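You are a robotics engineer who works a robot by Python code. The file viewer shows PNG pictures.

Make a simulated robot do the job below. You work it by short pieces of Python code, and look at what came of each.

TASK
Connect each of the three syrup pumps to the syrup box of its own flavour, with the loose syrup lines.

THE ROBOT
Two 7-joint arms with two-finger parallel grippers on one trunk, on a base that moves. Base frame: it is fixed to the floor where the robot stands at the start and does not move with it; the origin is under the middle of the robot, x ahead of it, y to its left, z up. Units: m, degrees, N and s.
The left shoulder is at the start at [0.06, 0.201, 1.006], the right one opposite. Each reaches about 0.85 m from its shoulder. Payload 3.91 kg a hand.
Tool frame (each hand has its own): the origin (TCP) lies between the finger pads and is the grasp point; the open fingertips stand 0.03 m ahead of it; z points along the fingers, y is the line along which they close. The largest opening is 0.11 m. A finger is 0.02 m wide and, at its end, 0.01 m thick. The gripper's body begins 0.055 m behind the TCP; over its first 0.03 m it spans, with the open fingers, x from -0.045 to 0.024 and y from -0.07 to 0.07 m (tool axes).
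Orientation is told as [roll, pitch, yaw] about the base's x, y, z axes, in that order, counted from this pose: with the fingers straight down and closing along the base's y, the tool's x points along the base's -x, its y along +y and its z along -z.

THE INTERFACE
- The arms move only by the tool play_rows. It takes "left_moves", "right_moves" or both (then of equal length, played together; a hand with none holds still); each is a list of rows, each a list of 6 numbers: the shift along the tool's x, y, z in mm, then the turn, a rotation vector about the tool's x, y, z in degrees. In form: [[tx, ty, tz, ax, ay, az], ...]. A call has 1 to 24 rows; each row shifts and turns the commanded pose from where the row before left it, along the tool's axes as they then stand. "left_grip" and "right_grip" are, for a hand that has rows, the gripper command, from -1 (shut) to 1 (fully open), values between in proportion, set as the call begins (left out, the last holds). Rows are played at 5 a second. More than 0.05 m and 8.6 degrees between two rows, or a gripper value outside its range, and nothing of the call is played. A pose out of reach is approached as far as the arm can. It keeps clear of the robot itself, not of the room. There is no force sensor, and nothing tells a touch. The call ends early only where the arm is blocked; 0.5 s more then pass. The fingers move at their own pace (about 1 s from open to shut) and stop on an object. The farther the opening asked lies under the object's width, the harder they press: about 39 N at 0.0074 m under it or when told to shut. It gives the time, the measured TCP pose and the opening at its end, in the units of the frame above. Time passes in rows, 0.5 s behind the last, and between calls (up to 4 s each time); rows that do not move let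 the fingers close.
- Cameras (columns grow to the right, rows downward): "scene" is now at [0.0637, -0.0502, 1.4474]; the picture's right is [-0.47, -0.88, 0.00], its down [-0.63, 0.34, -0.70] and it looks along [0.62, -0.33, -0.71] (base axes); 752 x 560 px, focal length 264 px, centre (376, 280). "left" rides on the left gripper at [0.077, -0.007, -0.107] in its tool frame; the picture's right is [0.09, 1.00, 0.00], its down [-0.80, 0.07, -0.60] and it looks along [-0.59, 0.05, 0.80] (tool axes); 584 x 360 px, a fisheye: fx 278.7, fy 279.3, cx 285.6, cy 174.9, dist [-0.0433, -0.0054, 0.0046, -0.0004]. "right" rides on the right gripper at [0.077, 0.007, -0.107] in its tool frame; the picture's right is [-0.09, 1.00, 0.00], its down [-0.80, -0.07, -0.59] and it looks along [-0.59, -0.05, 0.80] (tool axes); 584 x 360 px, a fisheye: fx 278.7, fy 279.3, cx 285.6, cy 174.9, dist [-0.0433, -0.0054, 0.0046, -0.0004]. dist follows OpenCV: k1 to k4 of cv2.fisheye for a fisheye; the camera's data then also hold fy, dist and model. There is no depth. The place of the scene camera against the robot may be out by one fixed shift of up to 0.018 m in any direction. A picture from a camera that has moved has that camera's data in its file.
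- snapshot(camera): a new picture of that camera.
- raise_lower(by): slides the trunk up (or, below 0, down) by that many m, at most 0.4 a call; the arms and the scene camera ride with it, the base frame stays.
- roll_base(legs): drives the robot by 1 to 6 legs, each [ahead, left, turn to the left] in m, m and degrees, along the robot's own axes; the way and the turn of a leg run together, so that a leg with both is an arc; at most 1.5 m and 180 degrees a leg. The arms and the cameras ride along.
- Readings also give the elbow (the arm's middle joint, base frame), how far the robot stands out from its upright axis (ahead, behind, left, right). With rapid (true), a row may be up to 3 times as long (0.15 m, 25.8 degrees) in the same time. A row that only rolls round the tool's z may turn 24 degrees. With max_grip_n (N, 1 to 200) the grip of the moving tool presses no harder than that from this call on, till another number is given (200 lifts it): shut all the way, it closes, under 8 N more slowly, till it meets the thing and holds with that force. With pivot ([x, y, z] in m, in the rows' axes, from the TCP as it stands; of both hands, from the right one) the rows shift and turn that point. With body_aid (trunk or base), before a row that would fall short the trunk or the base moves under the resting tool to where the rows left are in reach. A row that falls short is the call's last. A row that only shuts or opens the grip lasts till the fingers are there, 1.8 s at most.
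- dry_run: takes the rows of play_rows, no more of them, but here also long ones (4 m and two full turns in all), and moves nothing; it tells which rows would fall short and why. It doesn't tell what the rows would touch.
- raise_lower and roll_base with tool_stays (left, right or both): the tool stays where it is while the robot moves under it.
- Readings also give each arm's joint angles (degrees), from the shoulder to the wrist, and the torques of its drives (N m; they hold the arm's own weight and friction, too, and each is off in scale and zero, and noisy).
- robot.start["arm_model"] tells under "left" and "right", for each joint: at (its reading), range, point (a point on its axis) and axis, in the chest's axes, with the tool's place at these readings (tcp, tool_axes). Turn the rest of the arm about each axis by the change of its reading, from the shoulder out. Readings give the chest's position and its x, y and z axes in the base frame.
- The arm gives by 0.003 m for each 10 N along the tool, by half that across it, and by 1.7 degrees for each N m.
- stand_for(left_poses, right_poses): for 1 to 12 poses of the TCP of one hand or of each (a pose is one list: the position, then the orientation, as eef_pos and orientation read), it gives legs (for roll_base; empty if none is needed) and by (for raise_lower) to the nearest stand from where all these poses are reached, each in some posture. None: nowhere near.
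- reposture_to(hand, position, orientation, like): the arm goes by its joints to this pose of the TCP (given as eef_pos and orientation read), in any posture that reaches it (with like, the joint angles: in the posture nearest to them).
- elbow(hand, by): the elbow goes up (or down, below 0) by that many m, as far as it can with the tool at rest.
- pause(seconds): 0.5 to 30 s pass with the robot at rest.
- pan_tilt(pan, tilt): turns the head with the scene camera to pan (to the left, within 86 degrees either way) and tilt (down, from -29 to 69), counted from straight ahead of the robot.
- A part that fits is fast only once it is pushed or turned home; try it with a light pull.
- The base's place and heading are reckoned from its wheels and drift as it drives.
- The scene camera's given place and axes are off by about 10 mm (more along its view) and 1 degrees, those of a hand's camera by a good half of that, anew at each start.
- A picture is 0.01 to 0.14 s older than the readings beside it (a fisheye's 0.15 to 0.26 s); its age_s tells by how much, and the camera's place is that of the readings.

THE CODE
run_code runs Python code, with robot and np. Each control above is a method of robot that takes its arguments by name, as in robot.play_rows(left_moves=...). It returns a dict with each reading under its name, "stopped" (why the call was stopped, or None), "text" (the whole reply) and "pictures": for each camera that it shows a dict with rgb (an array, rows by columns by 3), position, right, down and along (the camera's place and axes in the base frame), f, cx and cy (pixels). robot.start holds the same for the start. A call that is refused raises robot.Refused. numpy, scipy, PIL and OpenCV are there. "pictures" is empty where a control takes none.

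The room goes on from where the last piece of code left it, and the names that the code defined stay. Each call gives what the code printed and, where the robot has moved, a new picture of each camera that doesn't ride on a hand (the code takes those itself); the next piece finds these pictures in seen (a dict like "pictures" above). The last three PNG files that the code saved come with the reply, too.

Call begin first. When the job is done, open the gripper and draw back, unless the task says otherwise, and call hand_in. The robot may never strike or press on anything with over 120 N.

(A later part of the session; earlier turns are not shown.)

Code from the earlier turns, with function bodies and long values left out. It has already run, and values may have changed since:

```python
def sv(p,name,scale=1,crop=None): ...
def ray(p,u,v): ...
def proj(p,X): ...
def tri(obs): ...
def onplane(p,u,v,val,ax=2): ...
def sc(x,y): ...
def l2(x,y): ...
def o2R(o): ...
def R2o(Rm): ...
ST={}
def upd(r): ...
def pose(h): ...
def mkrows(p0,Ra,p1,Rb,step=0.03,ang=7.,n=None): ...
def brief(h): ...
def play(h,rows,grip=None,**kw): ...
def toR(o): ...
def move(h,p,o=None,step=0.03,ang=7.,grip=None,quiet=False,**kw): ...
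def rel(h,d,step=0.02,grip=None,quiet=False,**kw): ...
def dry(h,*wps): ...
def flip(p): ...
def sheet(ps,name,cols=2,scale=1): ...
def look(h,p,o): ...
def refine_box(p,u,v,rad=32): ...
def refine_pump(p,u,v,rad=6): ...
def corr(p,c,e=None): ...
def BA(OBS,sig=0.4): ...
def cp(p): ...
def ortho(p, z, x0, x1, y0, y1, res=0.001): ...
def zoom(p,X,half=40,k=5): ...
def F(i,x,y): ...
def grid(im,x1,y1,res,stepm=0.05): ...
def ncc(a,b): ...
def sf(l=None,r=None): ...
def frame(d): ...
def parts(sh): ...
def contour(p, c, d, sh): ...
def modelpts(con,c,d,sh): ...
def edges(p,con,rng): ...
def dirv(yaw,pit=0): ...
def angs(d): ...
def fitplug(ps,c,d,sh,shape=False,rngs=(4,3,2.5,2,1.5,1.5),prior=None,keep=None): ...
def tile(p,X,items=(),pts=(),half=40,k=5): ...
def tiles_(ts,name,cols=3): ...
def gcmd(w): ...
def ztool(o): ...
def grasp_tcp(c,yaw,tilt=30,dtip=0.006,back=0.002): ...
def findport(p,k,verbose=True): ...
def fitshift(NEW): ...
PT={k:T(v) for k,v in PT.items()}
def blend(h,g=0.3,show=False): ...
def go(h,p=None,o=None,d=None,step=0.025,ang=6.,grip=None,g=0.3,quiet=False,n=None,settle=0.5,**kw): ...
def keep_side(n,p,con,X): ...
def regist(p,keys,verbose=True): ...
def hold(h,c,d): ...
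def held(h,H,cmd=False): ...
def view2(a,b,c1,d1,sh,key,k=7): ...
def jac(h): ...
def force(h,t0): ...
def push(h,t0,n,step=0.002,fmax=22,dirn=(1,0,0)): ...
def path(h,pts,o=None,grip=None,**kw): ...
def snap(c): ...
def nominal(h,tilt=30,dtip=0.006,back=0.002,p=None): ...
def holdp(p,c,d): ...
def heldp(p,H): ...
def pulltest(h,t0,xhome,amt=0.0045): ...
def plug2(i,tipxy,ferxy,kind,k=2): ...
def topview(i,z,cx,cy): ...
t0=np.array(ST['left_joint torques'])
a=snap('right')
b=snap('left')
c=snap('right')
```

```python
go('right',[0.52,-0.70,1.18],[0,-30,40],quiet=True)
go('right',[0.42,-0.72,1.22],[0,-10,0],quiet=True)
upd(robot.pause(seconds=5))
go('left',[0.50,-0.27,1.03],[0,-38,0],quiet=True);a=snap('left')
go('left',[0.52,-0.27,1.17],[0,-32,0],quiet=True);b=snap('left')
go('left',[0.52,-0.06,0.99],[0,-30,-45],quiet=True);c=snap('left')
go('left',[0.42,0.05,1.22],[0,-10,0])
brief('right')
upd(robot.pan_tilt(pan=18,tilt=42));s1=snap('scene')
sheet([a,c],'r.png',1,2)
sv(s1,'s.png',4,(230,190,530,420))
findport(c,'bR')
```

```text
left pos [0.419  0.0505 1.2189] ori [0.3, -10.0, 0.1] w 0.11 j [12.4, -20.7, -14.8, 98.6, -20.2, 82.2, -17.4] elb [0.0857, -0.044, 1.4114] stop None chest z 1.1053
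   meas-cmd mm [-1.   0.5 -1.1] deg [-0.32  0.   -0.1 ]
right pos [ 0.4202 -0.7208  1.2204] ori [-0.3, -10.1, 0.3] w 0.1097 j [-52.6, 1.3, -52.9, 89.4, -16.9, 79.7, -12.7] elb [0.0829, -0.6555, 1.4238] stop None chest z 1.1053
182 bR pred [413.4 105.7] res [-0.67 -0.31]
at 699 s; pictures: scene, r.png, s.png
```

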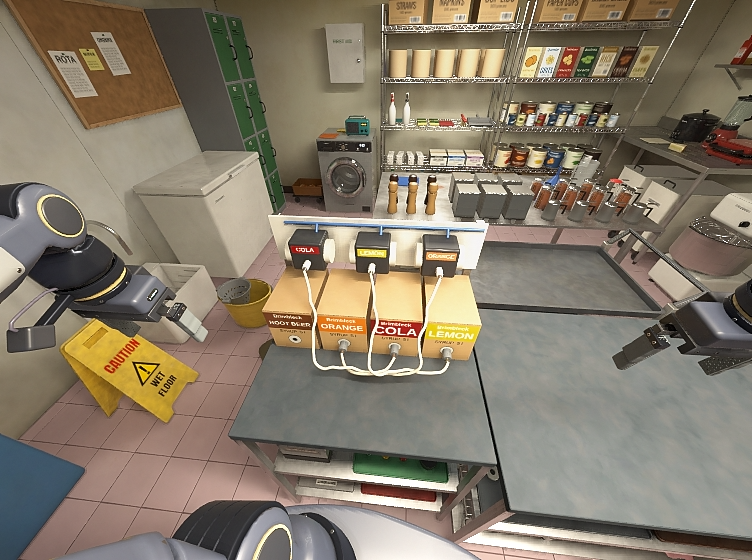

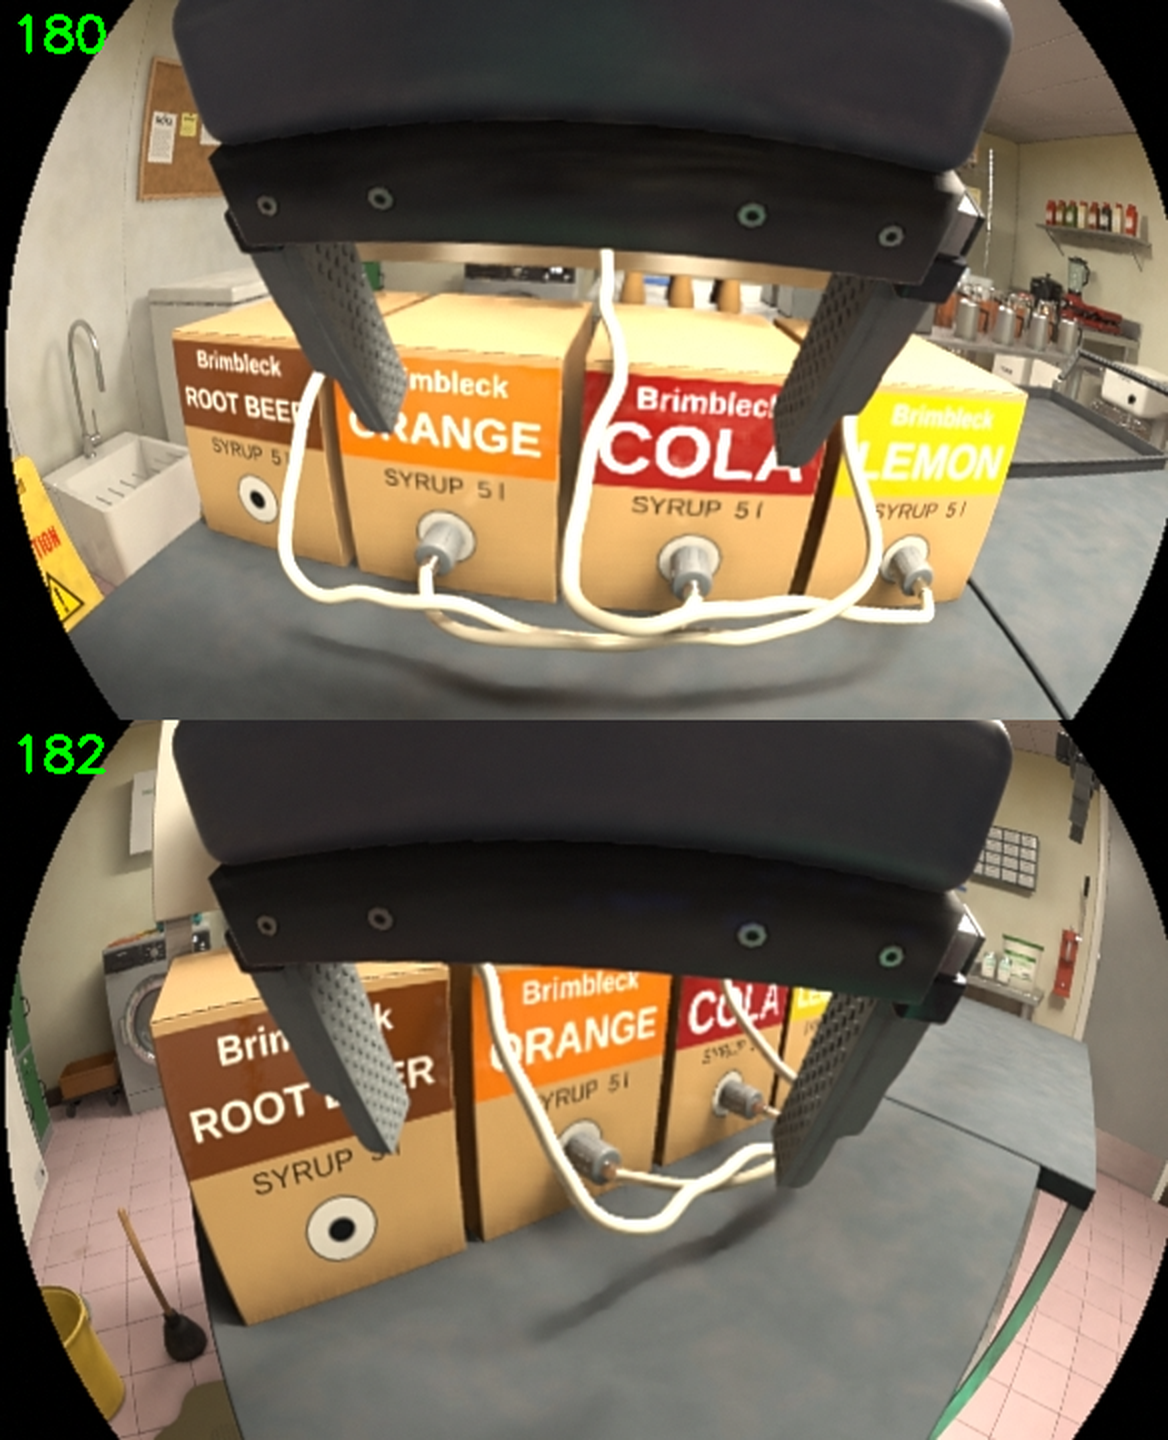

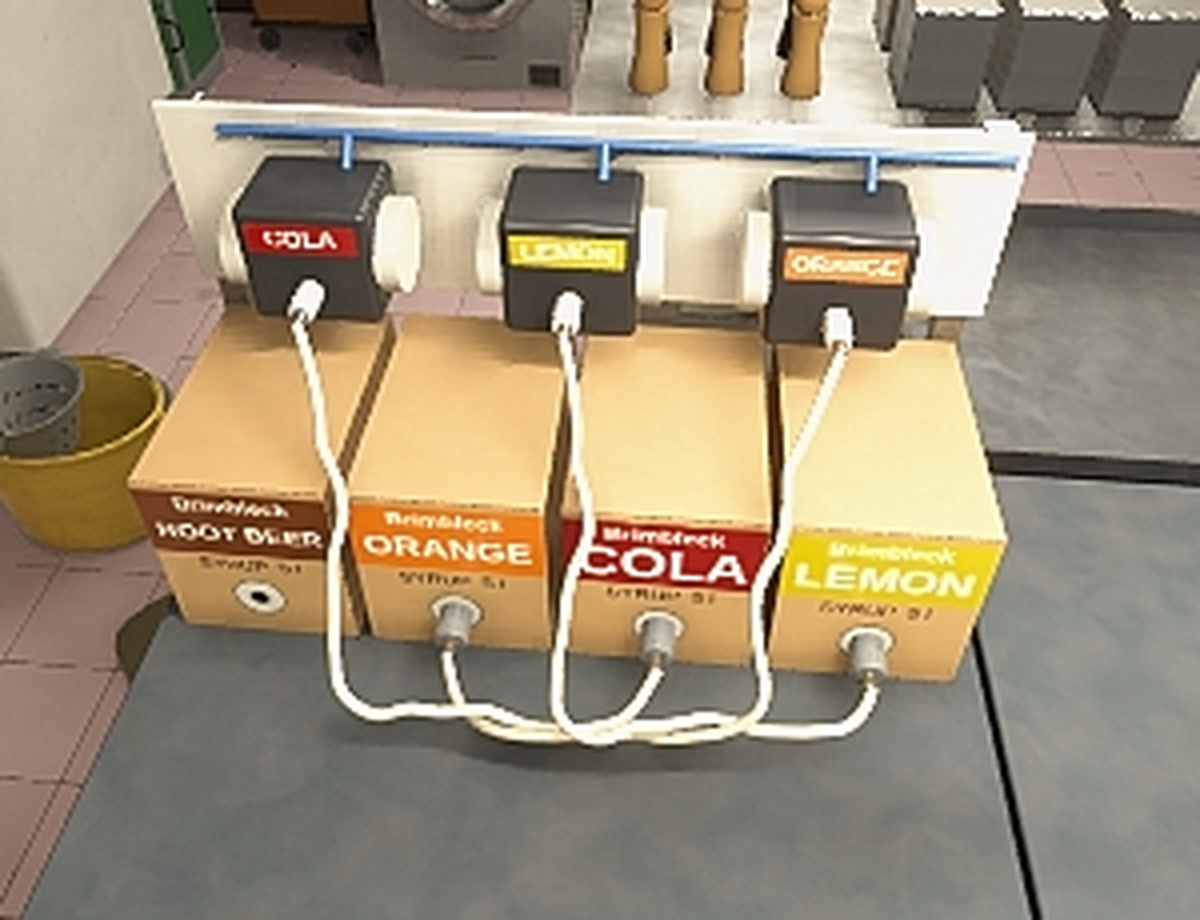

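Request:
hand_in()

```text
Handed in.
```

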